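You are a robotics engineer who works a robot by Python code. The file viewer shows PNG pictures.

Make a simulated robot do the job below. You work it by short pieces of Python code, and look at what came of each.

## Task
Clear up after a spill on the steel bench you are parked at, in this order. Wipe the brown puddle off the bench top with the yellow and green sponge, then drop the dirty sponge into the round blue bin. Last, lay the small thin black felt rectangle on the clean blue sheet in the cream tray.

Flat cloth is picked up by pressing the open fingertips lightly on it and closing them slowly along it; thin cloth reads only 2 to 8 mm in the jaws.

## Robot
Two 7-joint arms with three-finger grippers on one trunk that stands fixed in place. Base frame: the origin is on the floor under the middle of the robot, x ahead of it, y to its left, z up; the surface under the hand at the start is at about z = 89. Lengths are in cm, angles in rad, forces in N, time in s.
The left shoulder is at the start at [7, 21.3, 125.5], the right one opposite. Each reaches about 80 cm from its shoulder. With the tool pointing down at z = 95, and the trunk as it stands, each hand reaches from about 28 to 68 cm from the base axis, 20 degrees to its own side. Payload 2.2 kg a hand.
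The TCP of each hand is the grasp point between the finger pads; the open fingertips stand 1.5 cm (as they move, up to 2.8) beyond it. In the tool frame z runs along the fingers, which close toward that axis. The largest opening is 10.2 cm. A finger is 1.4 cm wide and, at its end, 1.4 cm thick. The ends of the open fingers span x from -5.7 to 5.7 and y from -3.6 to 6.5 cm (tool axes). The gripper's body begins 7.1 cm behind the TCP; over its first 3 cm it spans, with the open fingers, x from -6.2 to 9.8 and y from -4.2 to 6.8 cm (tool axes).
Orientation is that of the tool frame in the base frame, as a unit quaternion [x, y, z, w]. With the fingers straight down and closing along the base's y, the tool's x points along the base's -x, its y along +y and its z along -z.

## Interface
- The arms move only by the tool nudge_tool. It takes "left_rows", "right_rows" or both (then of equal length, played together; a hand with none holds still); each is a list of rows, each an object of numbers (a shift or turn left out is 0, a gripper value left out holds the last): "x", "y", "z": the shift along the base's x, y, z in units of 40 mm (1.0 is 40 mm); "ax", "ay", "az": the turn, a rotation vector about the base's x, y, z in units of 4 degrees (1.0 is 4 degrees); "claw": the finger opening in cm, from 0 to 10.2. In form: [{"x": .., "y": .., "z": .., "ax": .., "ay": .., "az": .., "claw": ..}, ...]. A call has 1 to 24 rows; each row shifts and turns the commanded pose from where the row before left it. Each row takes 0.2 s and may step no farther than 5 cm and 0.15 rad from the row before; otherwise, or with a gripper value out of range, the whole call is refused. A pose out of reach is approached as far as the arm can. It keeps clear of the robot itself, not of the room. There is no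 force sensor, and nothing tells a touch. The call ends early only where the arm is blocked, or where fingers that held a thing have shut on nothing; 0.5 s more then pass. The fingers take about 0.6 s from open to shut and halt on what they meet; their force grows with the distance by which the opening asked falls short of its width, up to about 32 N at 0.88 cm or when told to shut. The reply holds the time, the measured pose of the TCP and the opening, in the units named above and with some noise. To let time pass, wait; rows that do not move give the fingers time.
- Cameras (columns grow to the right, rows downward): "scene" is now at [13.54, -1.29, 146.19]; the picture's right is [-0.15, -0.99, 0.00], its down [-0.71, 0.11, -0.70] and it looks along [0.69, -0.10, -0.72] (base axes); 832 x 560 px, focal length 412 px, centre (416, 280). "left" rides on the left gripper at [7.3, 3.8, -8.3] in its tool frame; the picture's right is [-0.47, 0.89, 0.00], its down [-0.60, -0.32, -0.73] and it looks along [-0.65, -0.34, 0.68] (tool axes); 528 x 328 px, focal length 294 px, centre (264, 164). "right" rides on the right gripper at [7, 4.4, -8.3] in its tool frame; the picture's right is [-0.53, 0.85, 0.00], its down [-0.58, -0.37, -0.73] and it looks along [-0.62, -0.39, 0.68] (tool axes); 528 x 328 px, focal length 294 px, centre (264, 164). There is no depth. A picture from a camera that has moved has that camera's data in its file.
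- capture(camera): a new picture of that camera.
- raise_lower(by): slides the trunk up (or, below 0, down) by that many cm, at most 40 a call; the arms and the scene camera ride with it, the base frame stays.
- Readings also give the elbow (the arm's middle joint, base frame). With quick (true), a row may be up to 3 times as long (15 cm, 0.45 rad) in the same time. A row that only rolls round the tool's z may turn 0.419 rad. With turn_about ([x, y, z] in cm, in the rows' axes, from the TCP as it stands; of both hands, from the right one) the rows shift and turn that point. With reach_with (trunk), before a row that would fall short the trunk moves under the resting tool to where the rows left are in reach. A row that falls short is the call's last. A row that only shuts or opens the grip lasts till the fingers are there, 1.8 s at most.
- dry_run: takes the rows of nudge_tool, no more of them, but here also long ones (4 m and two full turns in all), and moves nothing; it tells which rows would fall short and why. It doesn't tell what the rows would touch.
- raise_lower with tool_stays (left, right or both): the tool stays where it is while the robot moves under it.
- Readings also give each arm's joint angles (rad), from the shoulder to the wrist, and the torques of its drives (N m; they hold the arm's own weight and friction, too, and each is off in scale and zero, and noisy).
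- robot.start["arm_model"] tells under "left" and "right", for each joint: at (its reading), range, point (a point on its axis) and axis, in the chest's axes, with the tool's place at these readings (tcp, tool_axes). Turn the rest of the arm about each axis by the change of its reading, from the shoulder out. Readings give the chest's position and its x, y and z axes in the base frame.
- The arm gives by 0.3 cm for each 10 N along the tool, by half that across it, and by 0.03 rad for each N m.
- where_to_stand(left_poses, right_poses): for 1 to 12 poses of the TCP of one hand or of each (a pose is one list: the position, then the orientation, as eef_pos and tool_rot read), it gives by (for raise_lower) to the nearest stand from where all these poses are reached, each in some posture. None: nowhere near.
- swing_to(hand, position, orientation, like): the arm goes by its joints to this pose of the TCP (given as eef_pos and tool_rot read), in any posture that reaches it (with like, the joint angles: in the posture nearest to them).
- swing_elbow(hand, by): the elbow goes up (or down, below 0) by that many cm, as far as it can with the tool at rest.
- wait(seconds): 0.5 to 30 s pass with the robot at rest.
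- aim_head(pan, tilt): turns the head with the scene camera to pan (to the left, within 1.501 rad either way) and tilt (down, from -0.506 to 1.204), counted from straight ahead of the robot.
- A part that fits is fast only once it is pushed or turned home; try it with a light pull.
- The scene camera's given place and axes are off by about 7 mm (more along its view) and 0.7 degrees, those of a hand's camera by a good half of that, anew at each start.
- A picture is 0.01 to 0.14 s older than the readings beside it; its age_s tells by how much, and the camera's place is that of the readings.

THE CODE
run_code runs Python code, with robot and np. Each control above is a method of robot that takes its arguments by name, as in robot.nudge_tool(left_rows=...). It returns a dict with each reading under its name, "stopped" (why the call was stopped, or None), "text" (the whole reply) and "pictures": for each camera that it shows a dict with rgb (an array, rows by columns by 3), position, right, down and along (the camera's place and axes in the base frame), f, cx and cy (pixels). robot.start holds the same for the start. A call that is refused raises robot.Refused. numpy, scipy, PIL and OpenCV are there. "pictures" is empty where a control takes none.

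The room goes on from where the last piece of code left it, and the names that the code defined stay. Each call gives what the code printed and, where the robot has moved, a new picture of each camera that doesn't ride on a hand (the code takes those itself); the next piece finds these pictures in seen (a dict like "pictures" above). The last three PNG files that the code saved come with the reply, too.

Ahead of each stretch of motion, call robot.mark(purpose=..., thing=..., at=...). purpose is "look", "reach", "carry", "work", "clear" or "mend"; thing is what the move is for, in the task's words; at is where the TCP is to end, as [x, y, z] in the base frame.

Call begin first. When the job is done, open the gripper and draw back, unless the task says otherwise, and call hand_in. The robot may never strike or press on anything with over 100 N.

Request:
begin()

```text
The code runs in /workdir/runs/start0.
t: 0.0
left_eef_pos: [35.0, -0.05, 144.12]
left_tool_rot: [-0.001, 1.0, -0.001, 0.001]
left_opening: 10.0
left_joint angles: [2.615, 0.077, -1.731, 1.035, -0.595, 2.011, -2.037]
left_joint torques: [9.53, 3.75, 3.23, -3.91, 0.07, 0.11, -0.07]
left_elbow: [22.75, 20.73, 151.55]
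right_eef_pos: [30.18, -28.3, 144.34]
right_tool_rot: [-0.001, 1.0, 0.001, 0.0]
right_opening: 9.97
right_joint angles: [0.075, 2.56, 0.529, 1.466, -0.499, 2.011, -2.73]
right_joint torques: [4.71, 5.19, 2.89, -4.14, 0.03, 0.0, -0.02]
right_elbow: [7.72, -36.73, 151.67]
trunk travel left (down, up): [-79.2, 14.8]
chest position: [0.04, 0.14, 125.48]
chest axes: [[1.0, 0.0, 0.0], [0.0, 1.0, 0.0], [0.0, 0.0, 1.0]]
head pan, tilt: [-0.15, 0.799]
at 0 s; pictures: scene
```

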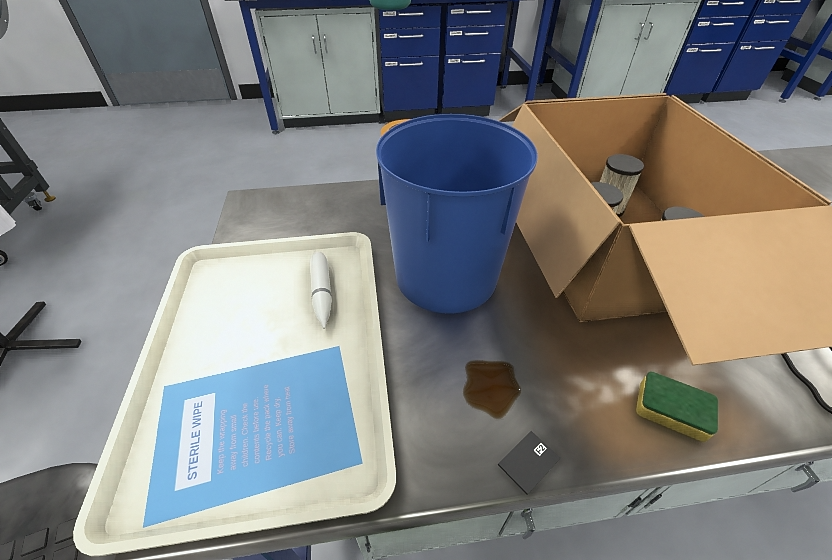

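```python
import numpy as np, cv2, json
from PIL import Image
s=robot.start
print(s.keys())
for k,v in s.items():
    if k not in('pictures',): print(k, v)
p=s['pictures']['scene']
print({k:v for k,v in p.items() if k!='rgb'})
im=Image.fromarray(p['rgb'])
im.crop((430,320,760,520)).resize((1320,800),Image.LANCZOS).save('a.png')
im.resize((1664,1120),Image.LANCZOS).save('b.png')
```

```text
dict_keys(['stopped', 'text', 't', 'left_eef_pos', 'left_tool_rot', 'left_opening', 'left_joint angles', 'left_joint torques', 'left_elbow', 'right_eef_pos', 'right_tool_rot', 'right_opening', 'right_joint angles', 'right_joint torques', 'right_elbow', 'trunk travel left (down, up)', 'chest position', 'chest axes', 'head pan, tilt', 'pictures', 'arm_model'])
stopped None
text t: 0.0
left_eef_pos: [35.0, -0.05, 144.12]
left_tool_rot: [-0.001, 1.0, -0.001, 0.001]
left_opening: 10.0
left_joint angles: [2.615, 0.077, -1.731, 1.035, -0.595, 2.011, -2.037]
left_joint torques: [9.53, 3.75, 3.23, -3.91, 0.07, 0.11, -0.07]
left_elbow: [22.75, 20.73, 151.55]
right_eef_pos: [30.18, -28.3, 144.34]
right_tool_rot: [-0.001, 1.0, 0.001, 0.0]
right_opening: 9.97
right_joint angles: [0.075, 2.56, 0.529, 1.466, -0.499, 2.011, -2.73]
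right_joint torques: [4.71, 5.19, 2.89, -4.14, 0.03, 0.0, -0.02]
right_elbow: [7.72, -36.73, 151.67]
trunk travel left (down, up): [-79.2, 14.8]
chest position: [0.04, 0.14, 125.48]
chest axes: [[1.0, 0.0, 0.0], [0.0, 1.0, 0.0], [0.0, 0.0, 1.0]]
head pan, tilt: [-0.15, 0.799]
t 0.0
left_eef_pos [35.0, -0.05, 144.12]
left_tool_rot [-0.001, 1.0, -0.001, 0.001]
left_opening 10.0
left_joint angles [2.615, 0.077, -1.731, 1.035, -0.595, 2.011, -2.037]
left_joint torques [9.53, 3.75, 3.23, -3.91, 0.07, 0.11, -0.07]
left_elbow [22.75, 20.73, 151.55]
right_eef_pos [30.18, -28.3, 144.34]
right_tool_rot [-0.001, 1.0, 0.001, 0.0]
right_opening 9.97
right_joint angles [0.075, 2.56, 0.529, 1.466, -0.499, 2.011, -2.73]
right_joint torques [4.71, 5.19, 2.89, -4.14, 0.03, 0.0, -0.02]
right_elbow [7.72, -36.73, 151.67]
trunk travel left (down, up) [-79.2, 14.8]
chest position [0.04, 0.14, 125.48]
chest axes [[1.0, 0.0, 0.0], [0.0, 1.0, 0.0], [0.0, 0.0, 1.0]]
head pan, tilt [-0.15, 0.799]
arm_model {'left': {'at': [2.61381, 0.07627, -1.73137, 1.03498, -0.59568, 2.00992, -2.03715], 'range': [[-1.15192, 2.96706], [-0.40143, 2.56563], [-2.56563, 2.56563], [0.03491, 2.51327], [-2.86234, 2.86234], [-2.00713, 2.00713], [-3.00197, 3.00197]], 'point': [[7.0, 14.62, 0.0], [7.0, 21.33, 0.0], [11.55, 22.02, 7.79], [22.65, 20.8, 25.93], [27.27, 15.24, 31.88], [34.99, -0.05, 39.96], [34.99, -0.06, 34.46]], 'axis': [[0.0, -1.0, 0.0], [-0.8639, 0.0, 0.5037], [-0.5022, -0.0762, -0.8614], [0.8466, 0.1595, -0.5077], [-0.4078, 0.8074, -0.4263], [0.8927, 0.4507, -0.0002], [-0.0004, 0.0013, 1.0]], 'slides': [False, False, False, False, False, False, False], 'tcp': [35.0, -0.08, 18.61], 'tool_axes': [[-1.0, -0.0012, -0.0004], [-0.0012, 1.0, -0.0013], [0.0004, -0.0013, -1.0]]}, 'right': {'at': [0.07505, 2.55987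, 0.52814, 1.46608, -0.49969, 2.00992, -2.72952], 'range': [[-1.15192, 2.96706], [-0.40143, 2.56563], [-2.56563, 2.56563], [0.03491, 2.51327], [-2.86234, 2.86234], [-2.00713, 2.00713], [-3.00197, 3.00197]], 'point': [[7.0, -14.62, 0.0], [7.0, -21.33, 0.0], [6.43, -26.3, 7.54], [7.53, -36.69, 26.11], [14.48, -35.17, 32.18], [30.19, -28.33, 40.25], [30.19, -28.32, 34.75]], 'axis': [[0.0, -1.0, 0.0], [-0.9972, 0.0, -0.075], [-0.0627, -0.5494, 0.8332], [-0.5381, 0.7217, 0.4355], [0.8294, 0.3613, 0.4261], [-0.4003, 0.9164, 0.0022], [0.0001, 0.0024, -1.0]], 'slides': [False, False, False, False, False, False, False], 'tcp': [30.19, -28.28, 18.9], 'tool_axes': [[-1.0, 0.0002, -0.0001], [0.0002, 1.0, 0.0024], [0.0001, 0.0024, -1.0]]}}
{'position': array([ 13.54,  -1.29, 146.19]), 'right': array([-0.1492, -0.9888,  0.    ]), 'down': array([-0.7084,  0.1069, -0.6977]), 'along': array([ 0.6899, -0.1041, -0.7164]), 'f': 412.2, 'cx': 416.0, 'cy': 280.0, 'age_s': 0.122}
at 0 s; pictures: a.png, b.png
```

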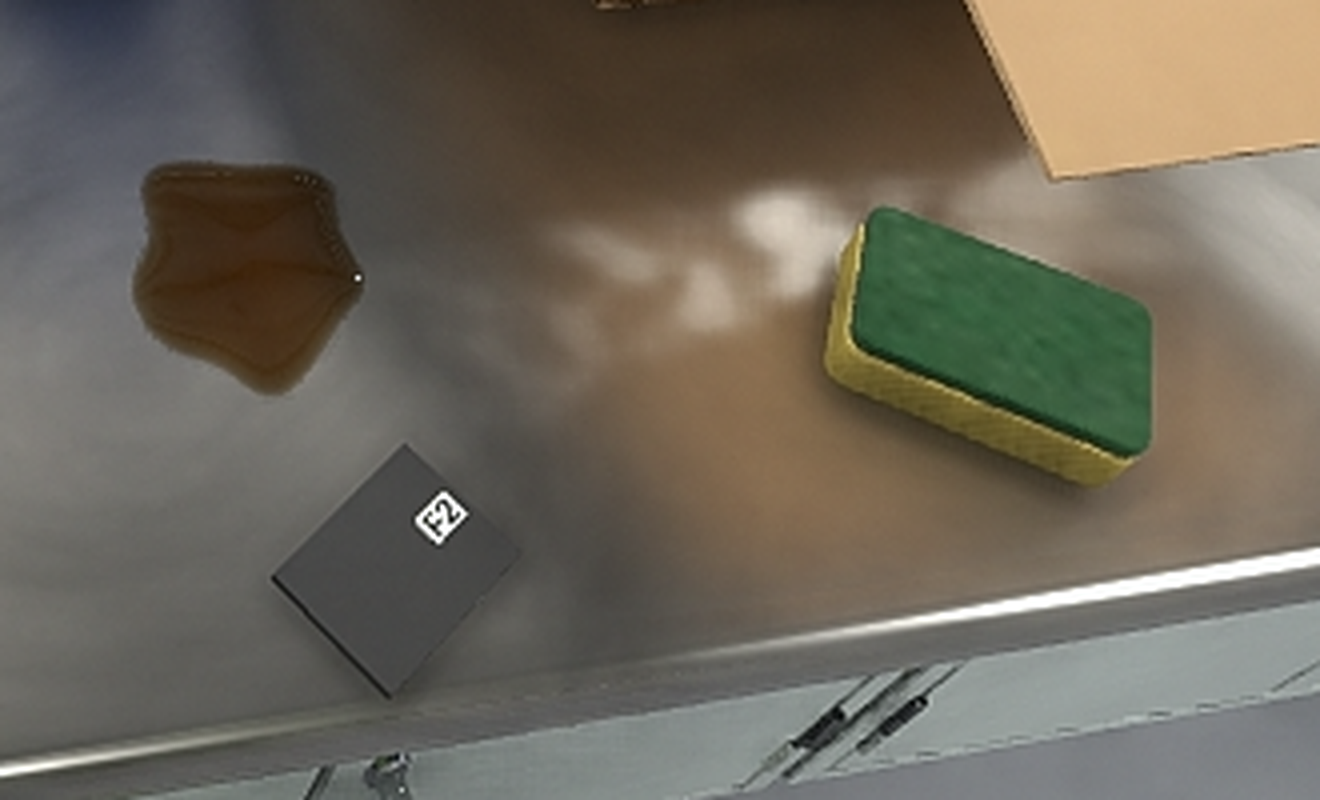

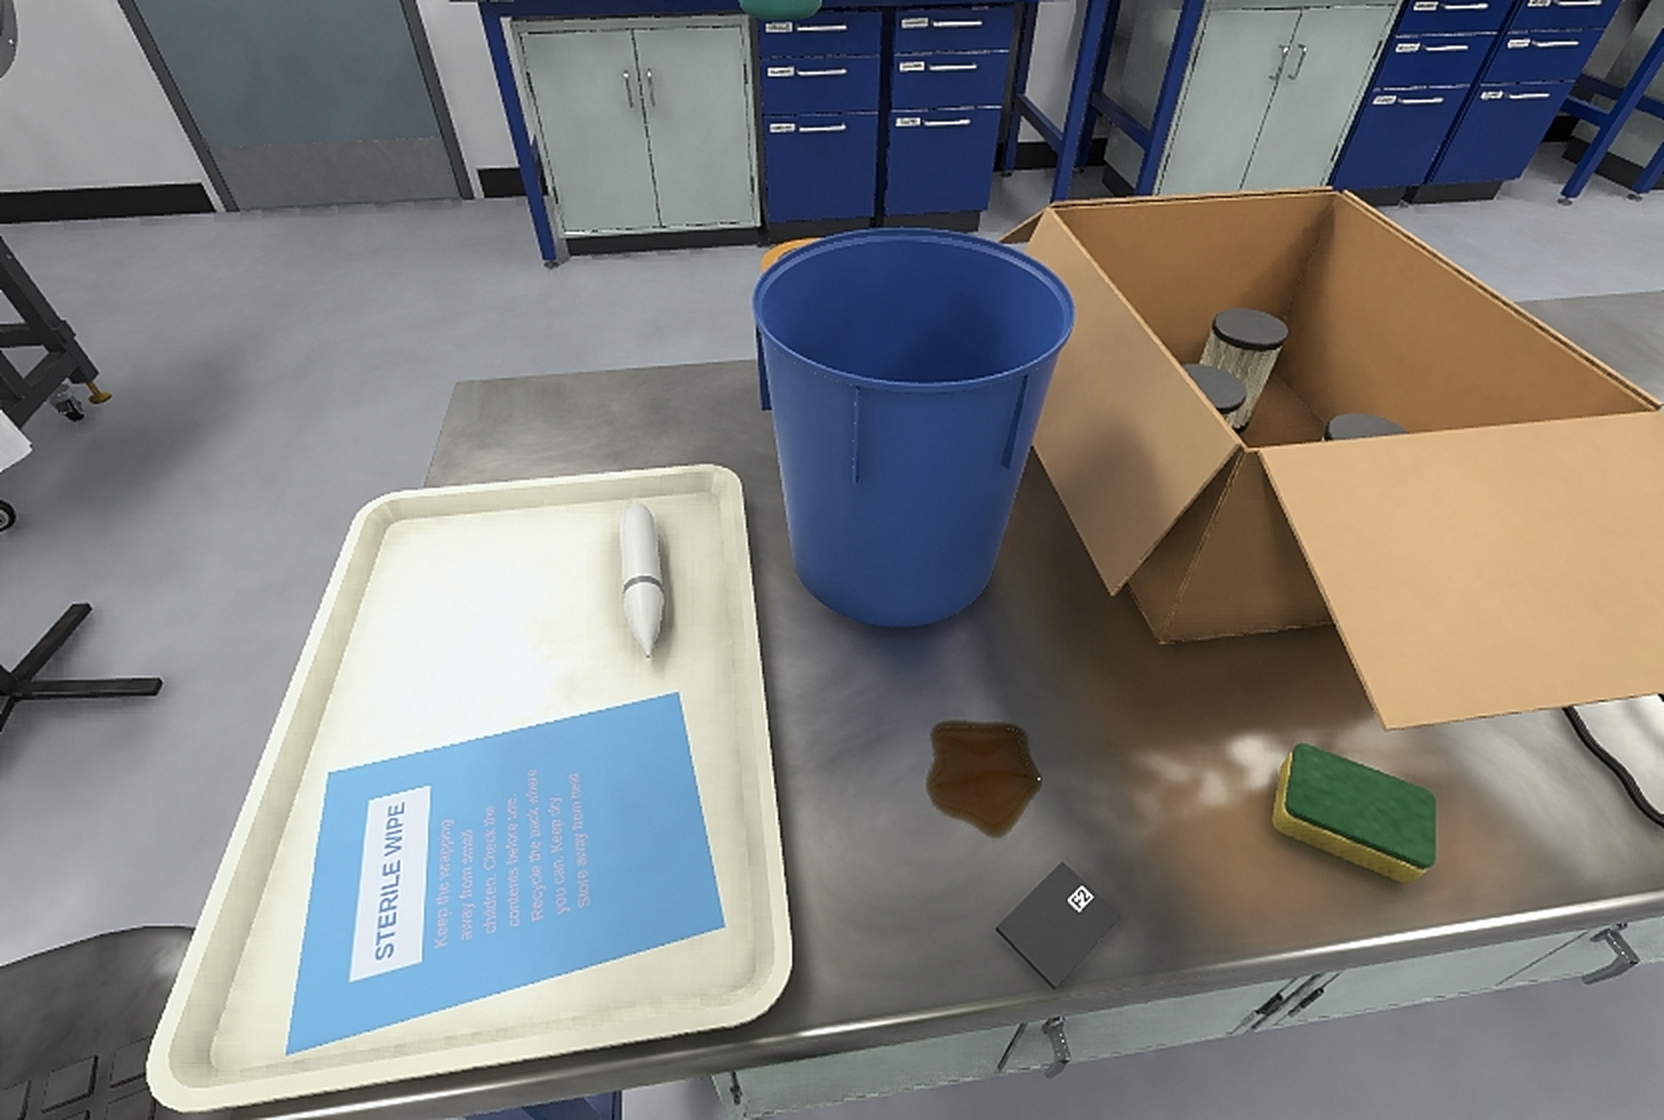

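```python
def ray(p,u,v):
    d=np.array(p['along'])+np.array(p['right'])*(u-p['cx'])/p['f']+np.array(p['down'])*(v-p['cy'])/p['f']
    return np.array(p['position'],float), d/np.linalg.norm(d)
def onz(p,u,v,z):
    o,d=ray(p,u,v); return o+d*(z-o[2])/d[2]
def proj(p,X):
    r=np.array(X,float)-p['position']; zz=r@p['along']
    return np.array([p['cx']+p['f']*(r@p['right'])/zz,p['cy']+p['f']*(r@p['down'])/zz])
def tri(obs):
    A=np.zeros((3,3));b=np.zeros(3)
    for p,u,v in obs:
        o,d=ray(p,u,v);M=np.eye(3)-np.outer(d,d);A+=M;b+=M@o
    X=np.linalg.solve(A,b)
    return X,[np.round(proj(p,X)-[u,v],1) for p,u,v in obs]
np.set_printoptions(precision=2,suppress=True)
P0=s['pictures']['scene']
def c2(u,v): return (430+u/4-0.0,320+v/4)
for n,uv,z in [('felt',[(406,444),(521,553),(390,698),(272,578)],89.2),('puddle',[(150,168),(325,170),(362,280),(275,393),(135,295)],89),('sponge top',[(872,203),(1158,305),(1145,462),(848,343)],92),('sponge bot',[(825,372),(1095,490)],89)]:
    print(n,[onz(P0,*c2(*a),z) for a in uv])
print('sheet',[onz(P0,u/2,v/2,89.5) for u,v in [(329,773),(679,692),(725,926),(286,1054)]])
print('edge',[onz(P0,u/2,v/2,89) for u,v in [(830,1015),(1660,885)]])
L0=robot.capture(camera='left')['pictures']['left'];R0=robot.capture(camera='right')['pictures']['right']
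Image.fromarray(L0['rgb']).resize((1584,984),Image.LANCZOS).save('l.png')
Image.fromarray(R0['rgb']).resize((1584,984),Image.LANCZOS).save('r.png')
for q in (L0,R0): print({k:v for k,v in q.items() if k!='rgb'})
```

```text
felt [array([ 36.32, -21.34,  89.2 ]), array([ 32.09, -23.9 ,  89.2 ]), array([ 28.37, -17.97,  89.2 ]), array([ 32.55, -15.3 ,  89.2 ])]
puddle [array([ 49.01, -15.09,  89.  ]), array([ 47.86, -22.08,  89.  ]), array([ 42.88, -21.96,  89.  ]), array([ 38.95, -17.34,  89.  ]), array([ 43.56, -13.19,  89.  ])]
sponge top [array([ 41.57, -40.97,  92.  ]), array([ 36.11, -48.88,  92.  ]), array([ 30.91, -44.66,  92.  ]), array([ 36.4 , -37.07,  92.  ])]
sponge bot [array([ 36.72, -37.61,  89.  ]), array([ 31.22, -44.68,  89.  ])]
sheet [array([51.34, 32.02, 89.5 ]), array([54.9 ,  5.32, 89.5 ]), array([35.35,  2.67, 89.5 ]), array([31.74, 29.43, 89.5 ])]
edge [array([29.08, -3.51, 89.  ]), array([ 28.58, -62.15,  89.  ])]
{'position': array([ 27.51,   3.89, 152.37]), 'right': array([ 0.46,  0.89, -0.  ]), 'down': array([ 0.6 , -0.32,  0.73]), 'along': array([ 0.65, -0.34, -0.68]), 'f': 293.6, 'cx': 264.0, 'cy': 164.0, 'age_s': 0.108}
{'position': array([ 23.23, -23.63, 152.66]), 'right': array([0.54, 0.84, 0.  ]), 'down': array([ 0.58, -0.37,  0.73]), 'along': array([ 0.62, -0.39, -0.68]), 'f': 293.6, 'cx': 264.0, 'cy': 164.0, 'age_s': 0.133}
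at 0 s; pictures: l.png, r.png
```

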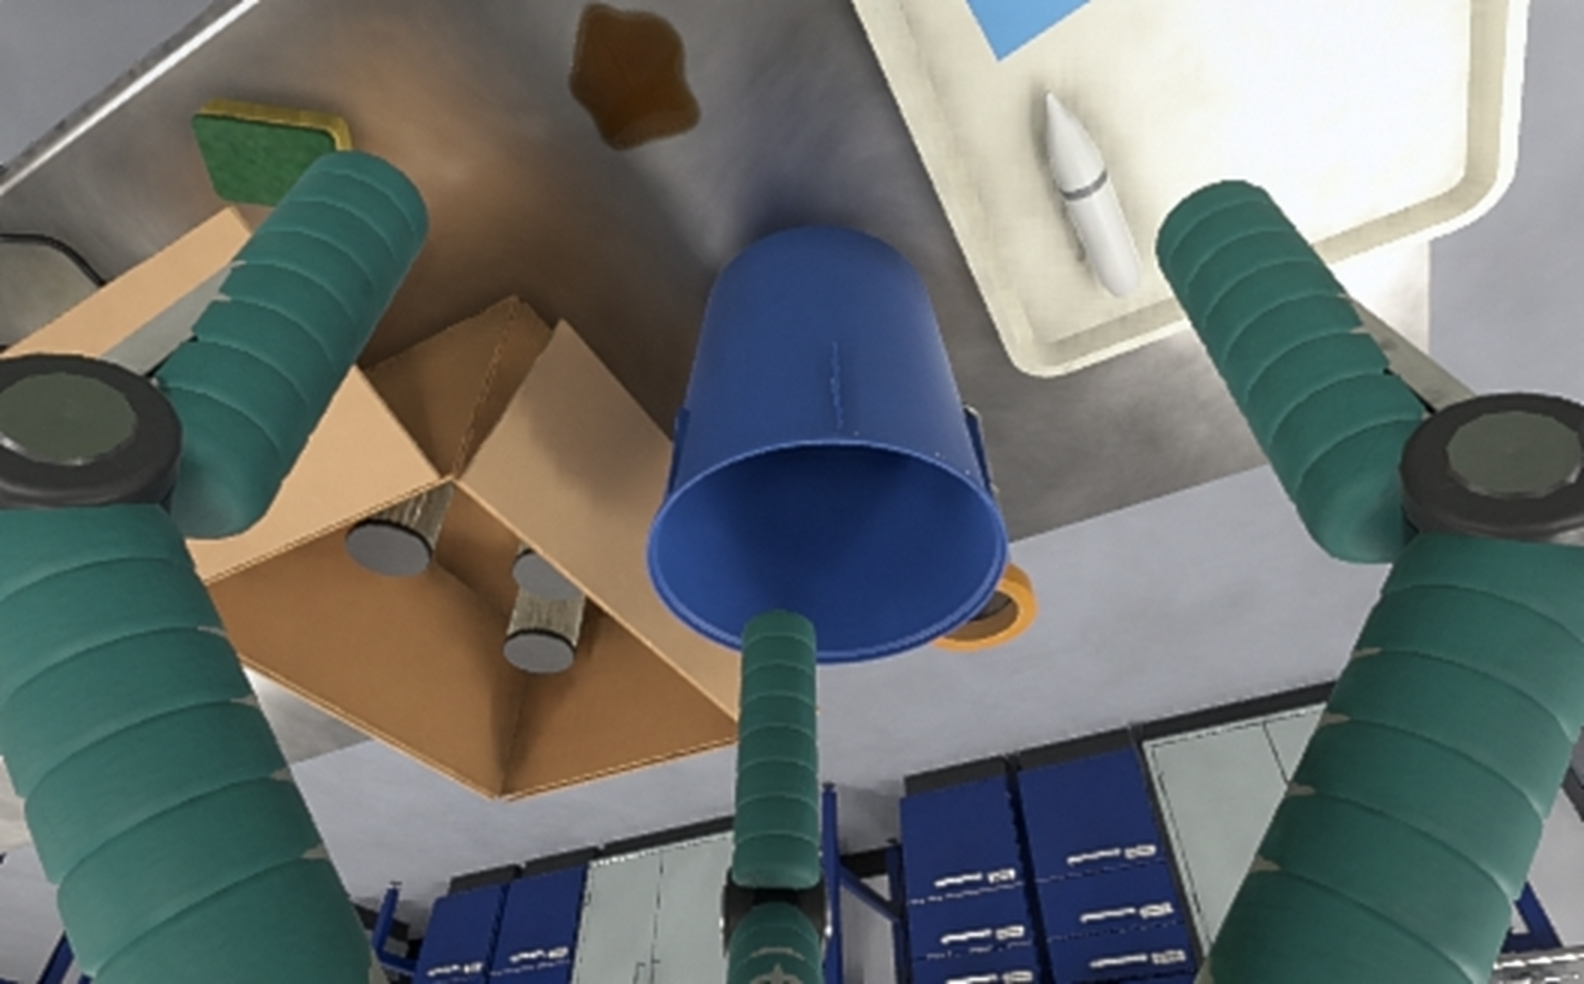

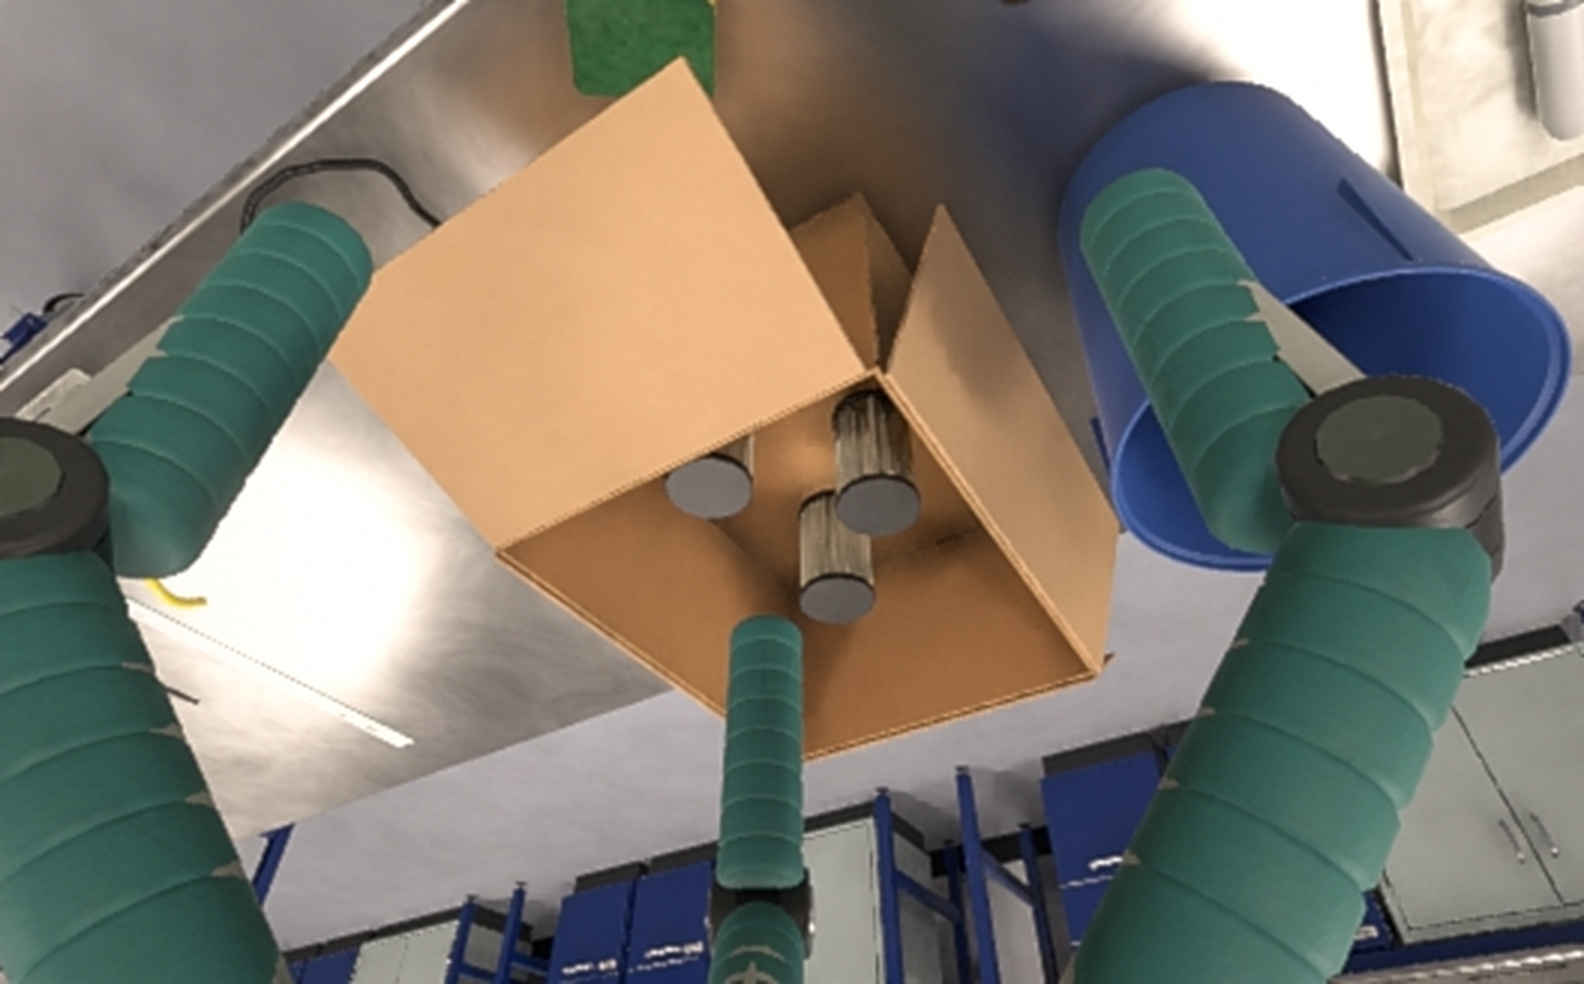

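```python
def T(name,sc=None,l=None,r=None):
    obs=[]
    if sc: obs.append((P0,sc[0]/2,sc[1]/2))
    if l: obs.append((L0,l[0]/3,l[1]/3))
    if r: obs.append((R0,r[0]/3,r[1]/3))
    X,e=tri(obs);print(name,X,e);return X
T('flap corner',(1388,729),(234,207),(682,57))
T('box top corner',(1243,447),(455,478),(877,370))
T('box bottom',(1163,643),(518,296),(860,192))
T('side flap corner',(1114,595),(562,319),(941,204))
T('box top right',(1660,408),None,(497,553))
T('box far left',(1048,207),None,(1097,675))
T('sheet corner',(679,692),(999,61))
T('pen tip',(648,657),(1049,92))
T('puddle farleft',(933,725),(697,122))
T('puddle farright',(1024,727),(617,148))
T('sponge top near right',(1430,868),(194,117))
# bin rim fit
from scipy.optimize import least_squares
rimS=np.array([(753,300),(775,258),(830,236),(900,228),(980,237),(1040,263),(1075,310),(1050,355),(980,384),(900,391),(830,378),(775,343)])/2
rimL=np.array([(647,550),(680,490),(750,450),(830,439),(920,453),(985,495),(1008,550),(980,610),(900,652),(830,663),(700,628)])/3
def res(q):
    out=[]
    for p,pts in((P0,rimS),(L0,rimL)):
        for u,v in pts:
            X=onz(p,u,v,q[2]);out.append(np.hypot(X[0]-q[0],X[1]-q[1])-q[3])
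    return out
f=least_squares(res,[65,-12,115,10]);print(f.x,np.array(f.fun))
print([onz(P0,u/2,v/2,89) for u,v in [(800,585),(895,628),(990,585)]])
Image.fromarray(L0['rgb']).crop((40,0,260,110)).resize((1540,770),Image.LANCZOS).save('l.png')
Image.fromarray(P0['rgb']).crop((620,355,740,455)).resize((1200,1000),Image.BICUBIC).save('a.png')
```

```text
flap corner [ 35.8  -38.57 103.44] [array([-0.8, -1.2]), array([-0.3, -1.1]), array([-0.4,  0.5])]
box top corner [ 56.15 -37.98 109.09] [array([ 0.8, -0.2]), array([ 0.2, -0.7]), array([0.3, 0.6])]
box bottom [ 55.55 -37.8   87.56] [array([-1.1, -1.5]), array([-0.3, -1.1]), array([-0.7,  0.3])]
side flap corner [ 56.08 -31.78  94.32] [array([-0.2, -1. ]), array([ 0.1, -0.6]), array([-0.4,  0. ])]
box top right [ 55.99 -71.72 109.12] [array([-0.9, -0.6]), array([-0.5, -0.3])]
box far left [ 99.54 -38.07 108.66] [array([-0.2, -0.5]), array([-0.3, -0.3])]
sheet corner [55.97  5.4  88.08] [array([ 0.5, -0.2]), array([ 0.3, -0.3])]
pen tip [59.02  7.81 89.48] [array([ 0.4, -0.2]), array([ 0.3, -0.3])]
puddle farleft [ 49.86 -15.54  87.75] [array([ 1.8, -1. ]), array([ 1. , -1.2])]
puddle farright [ 49.54 -23.23  85.78] [array([-0.5,  0.2]), array([-0.3,  0.3])]
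sponge top near right [ 32.39 -47.91  88.28] [array([ 1.7, -0.7]), array([ 0.8, -0.7])]
[ 71.54 -16.32 114.38  12.45] [-0.09  0.41  0.14  0.01  0.12  0.02  0.06 -0.02  0.06  0.39  0.4  -0.15
  0.08 -0.09 -0.05 -0.21 -0.21 -0.26 -0.14  0.01 -0.12 -0.03 -0.34]
[array([65.82, -6.13, 89.  ]), array([ 59.36, -13.91,  89.  ]), array([ 63.15, -23.8 ,  89.  ])]
at 0 s; pictures: l.png, a.png
```

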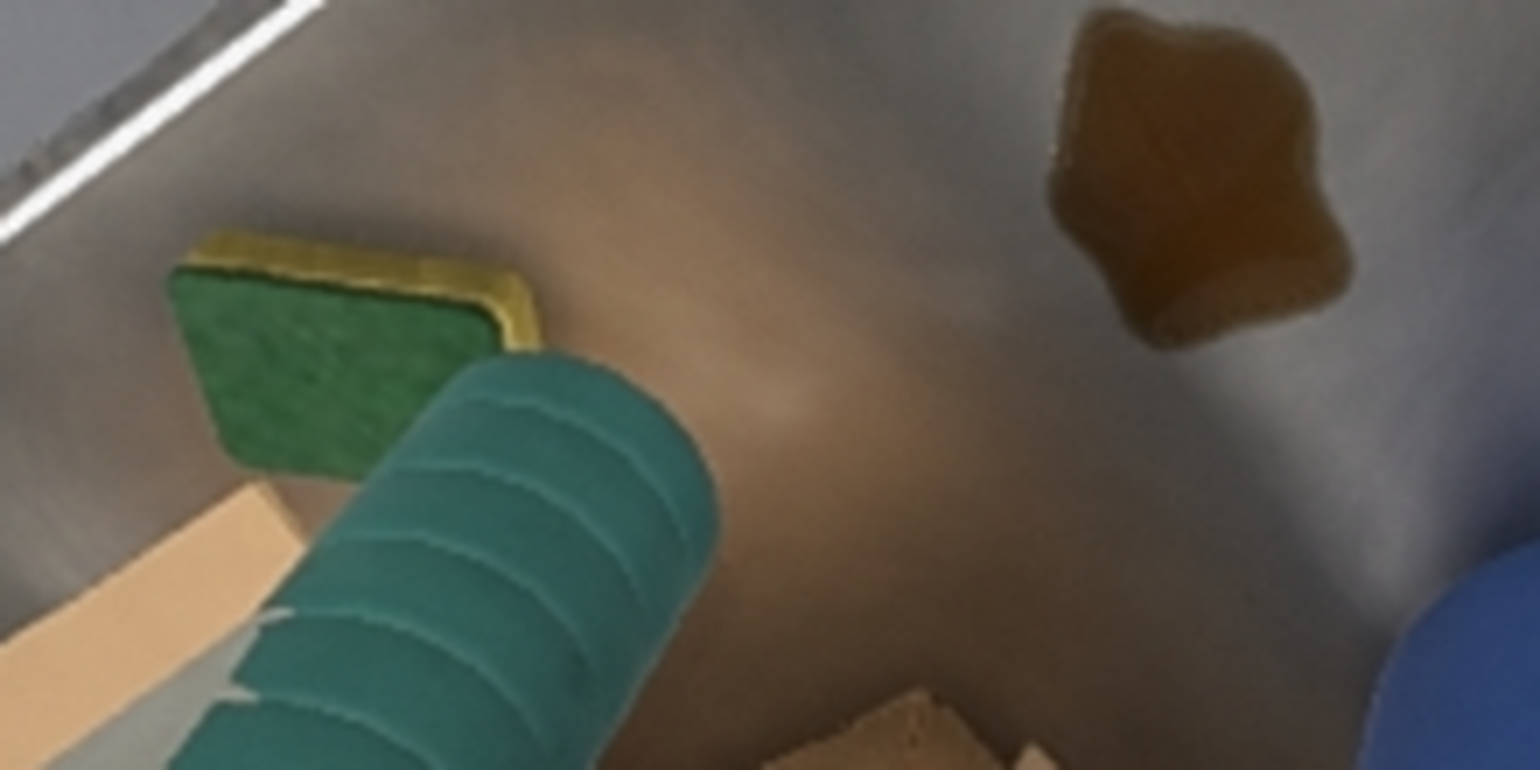

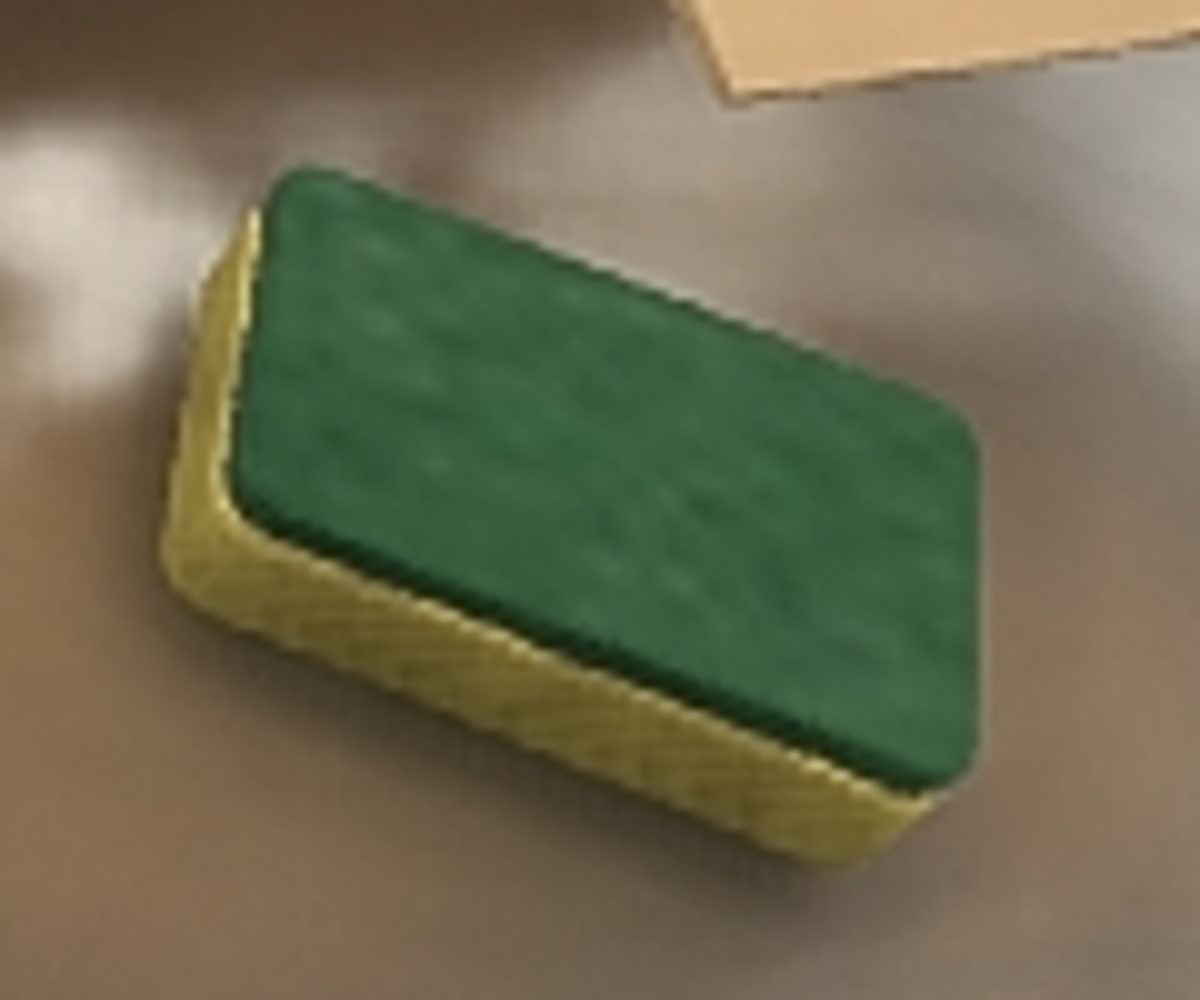

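```python
from scipy.spatial.transform import Rotation as Rot
def toolcam(p,pos,quat):
    R=Rot.from_quat(quat).as_matrix()
    return dict(position=R.T@(np.array(p['position'])-pos),right=R.T@p['right'],down=R.T@p['down'],along=R.T@p['along'],f=p['f'],cx=p['cx'],cy=p['cy'])
RC=toolcam(R0,np.array(s['right_eef_pos']),s['right_tool_rot']);LC=toolcam(L0,np.array(s['left_eef_pos']),s['left_tool_rot'])
print(RC,LC)
def onplane(p,u,v,n,d0=0):
    o,d=ray(p,u,v);n=np.array(n,float);return o+d*(d0-o@n)/(d@n)
for nm,uv,off in [('tip',(1150,172),0),('tipc',(1145,220),0),('disc',(1378,437),0.8),('distal base',(1255,510),0),('link a',(1252,283),0),('link b',(1365,378),0),('prox out top',(1490,570),0),('prox out bot',(1385,980),0),('prox in top',(1285,540),0),('prox in bot',(1075,975),0)]:
    print(nm,onplane(RC,uv[0]/3,uv[1]/3,[1,0,0],off))
for C,img,nm in((RC,R0,'r'),(LC,L0,'l')):
    im=cv2.resize(img['rgb'],None,fx=3,fy=3,interpolation=cv2.INTER_CUBIC)
    for a in (90,210,330):
        for z in (0.8,0,-1,-2):
            X=np.array([5.7*np.cos(np.radians(a)),5.7*np.sin(np.radians(a)),z]);uv=proj(C,X)*3
            rr=0.7*C['f']*3/((X-C['position'])@C['along'])
            cv2.circle(im,tuple(int(x) for x in uv),int(rr),(255,0,0),1)
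    Image.fromarray(im).save(nm+'.png')
```

```text
{'position': array([ 6.94,  4.7 , -8.31]), 'right': array([-0.54,  0.84,  0.  ]), 'down': array([-0.58, -0.37, -0.73]), 'along': array([-0.62, -0.39,  0.68]), 'f': 293.6, 'cx': 264.0, 'cy': 164.0} {'position': array([ 7.47,  3.94, -8.27]), 'right': array([-0.47,  0.89,  0.  ]), 'down': array([-0.61, -0.32, -0.73]), 'along': array([-0.65, -0.34,  0.68]), 'f': 293.6, 'cx': 264.0, 'cy': 164.0}
tip [0.   5.62 2.2 ]
tipc [-0.    5.32  1.32]
disc [ 0.8   5.95 -3.55]
distal base [ 0.    5.03 -3.23]
link a [ 0.    5.93 -0.5 ]
link b [ 0.    6.28 -2.26]
prox out top [ 0.    6.24 -4.39]
prox out bot [ 0.    4.55 -6.83]
prox in top [-0.    5.13 -3.61]
prox in bot [ 0.    2.67 -6.54]
at 0 s; pictures: r.png, l.png
```

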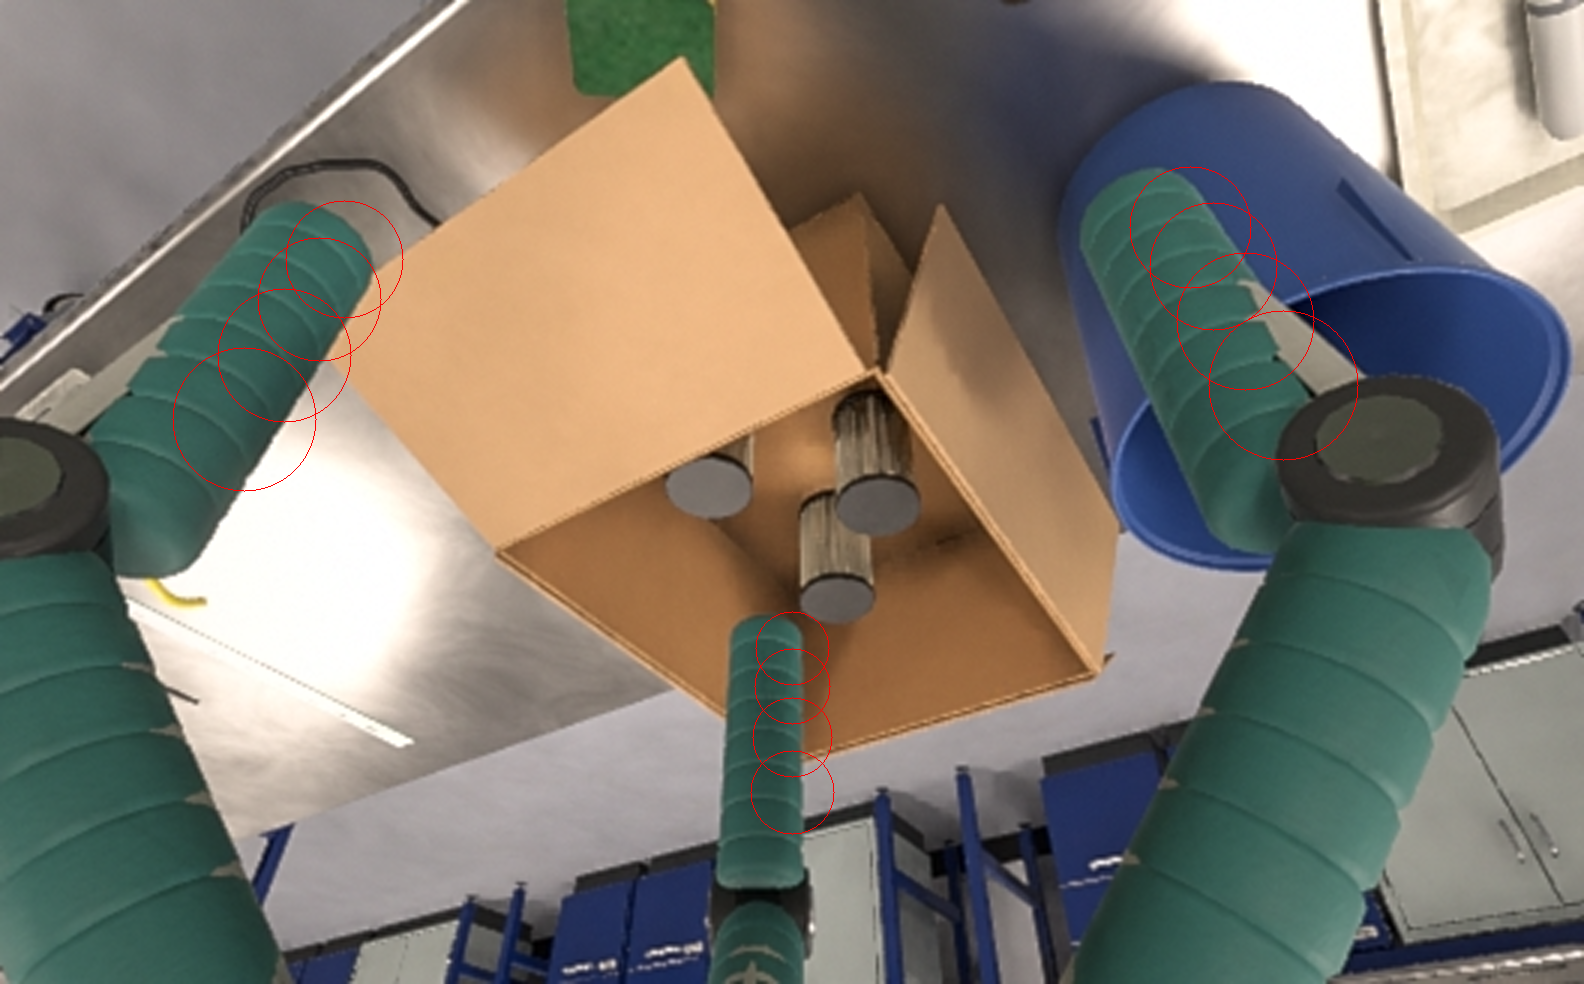

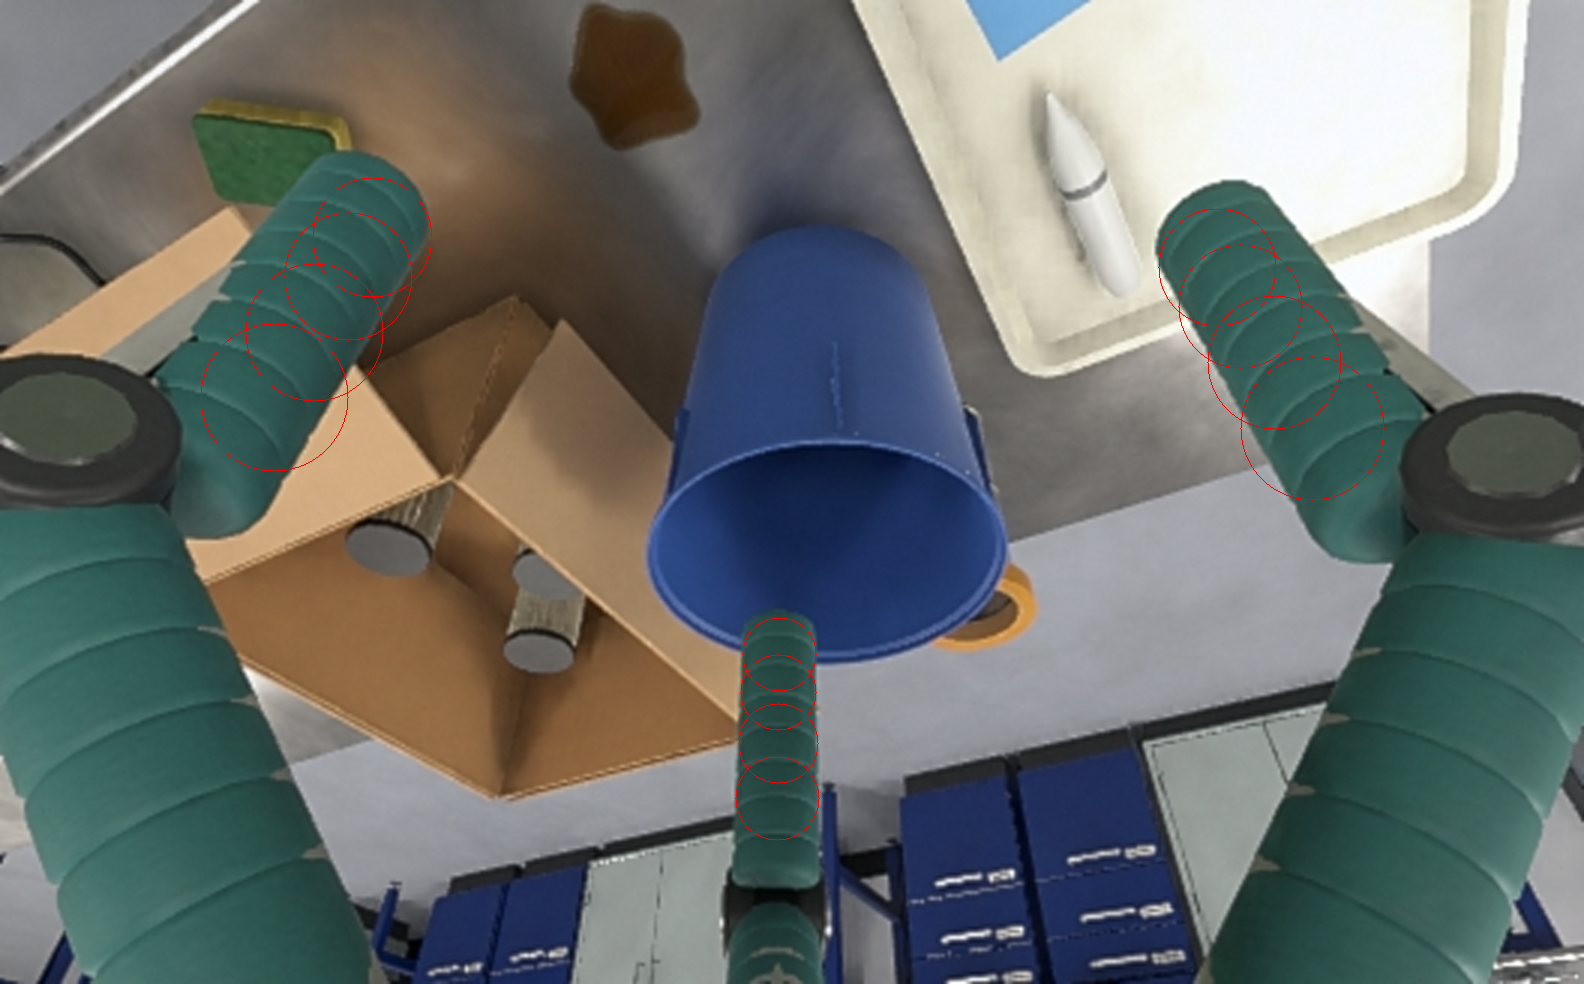

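```python
def avg(cam,n=6):
    ps=[robot.capture(camera=cam)['pictures'][cam] for _ in range(n)]
    q=dict(ps[0]);q['rgb']=np.mean([x['rgb'] for x in ps],0).round().astype(np.uint8)
    for k in('position','right','down','along'): q[k]=np.mean([x[k] for x in ps],0)
    return q
def tiles(items,name,h=12,sc=14,cols=4):
    out=[]
    for p,u,v in items:
        u0=int(round(u))-h;v0=int(round(v))-h
        t=np.array(Image.fromarray(p['rgb']).crop((u0,v0,u0+2*h,v0+2*h)).resize((2*h*sc,2*h*sc),Image.BICUBIC))
        c=(int((u-u0)*sc),int((v-v0)*sc))
        cv2.drawMarker(t,c,(255,0,0),cv2.MARKER_CROSS,2*sc,1)
        cv2.putText(t,'%.1f,%.1f'%(u,v),(4,16),0,0.5,(255,255,0),1)
        out.append(t)
    while len(out)%cols: out.append(out[0]*0)
    Image.fromarray(np.vstack([np.hstack(out[i:i+cols]) for i in range(0,len(out),cols)])).save(name)
PA=avg('scene');LA=avg('left');RA=avg('right')
r=robot.capture(camera='right');print(r['text'])
F={'flap':{'S':(694,364.5),'L':(78,69),'R':(227.3,19)},
'boxbot':{'S':(581.5,321.5),'L':(172.7,98.7),'R':(286.7,64)},
'side':{'S':(557,297.5),'L':(187.3,106.3),'R':(313.7,68)},
'sheet':{'S':(339.5,346),'L':(333,20.3)},
'pen':{'S':(324,328.5),'L':(349.7,30.7)},
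'boxtop':{'S':(621.5,223.5),'L':(151.7,159.3),'R':(292.3,123.3)}}
V={'S':PA,'L':LA,'R':RA}
tiles([(V[c],*uv) for n in F for c,uv in F[n].items()],'a.png')
def greenmask(rgb):
    f=rgb.astype(float);return ((f[...,1]-f[...,0])>8+0.08*f[...,1])&((f[...,2]-f[...,0])>0.05*f[...,1])&(f[...,2]<f[...,1]*1.15)
Image.fromarray((np.vstack([greenmask(LA['rgb']),greenmask(RA['rgb'])])*255).astype(np.uint8)).save('b.png')
```

```text
taken
at 0 s; pictures: a.png, b.png
```

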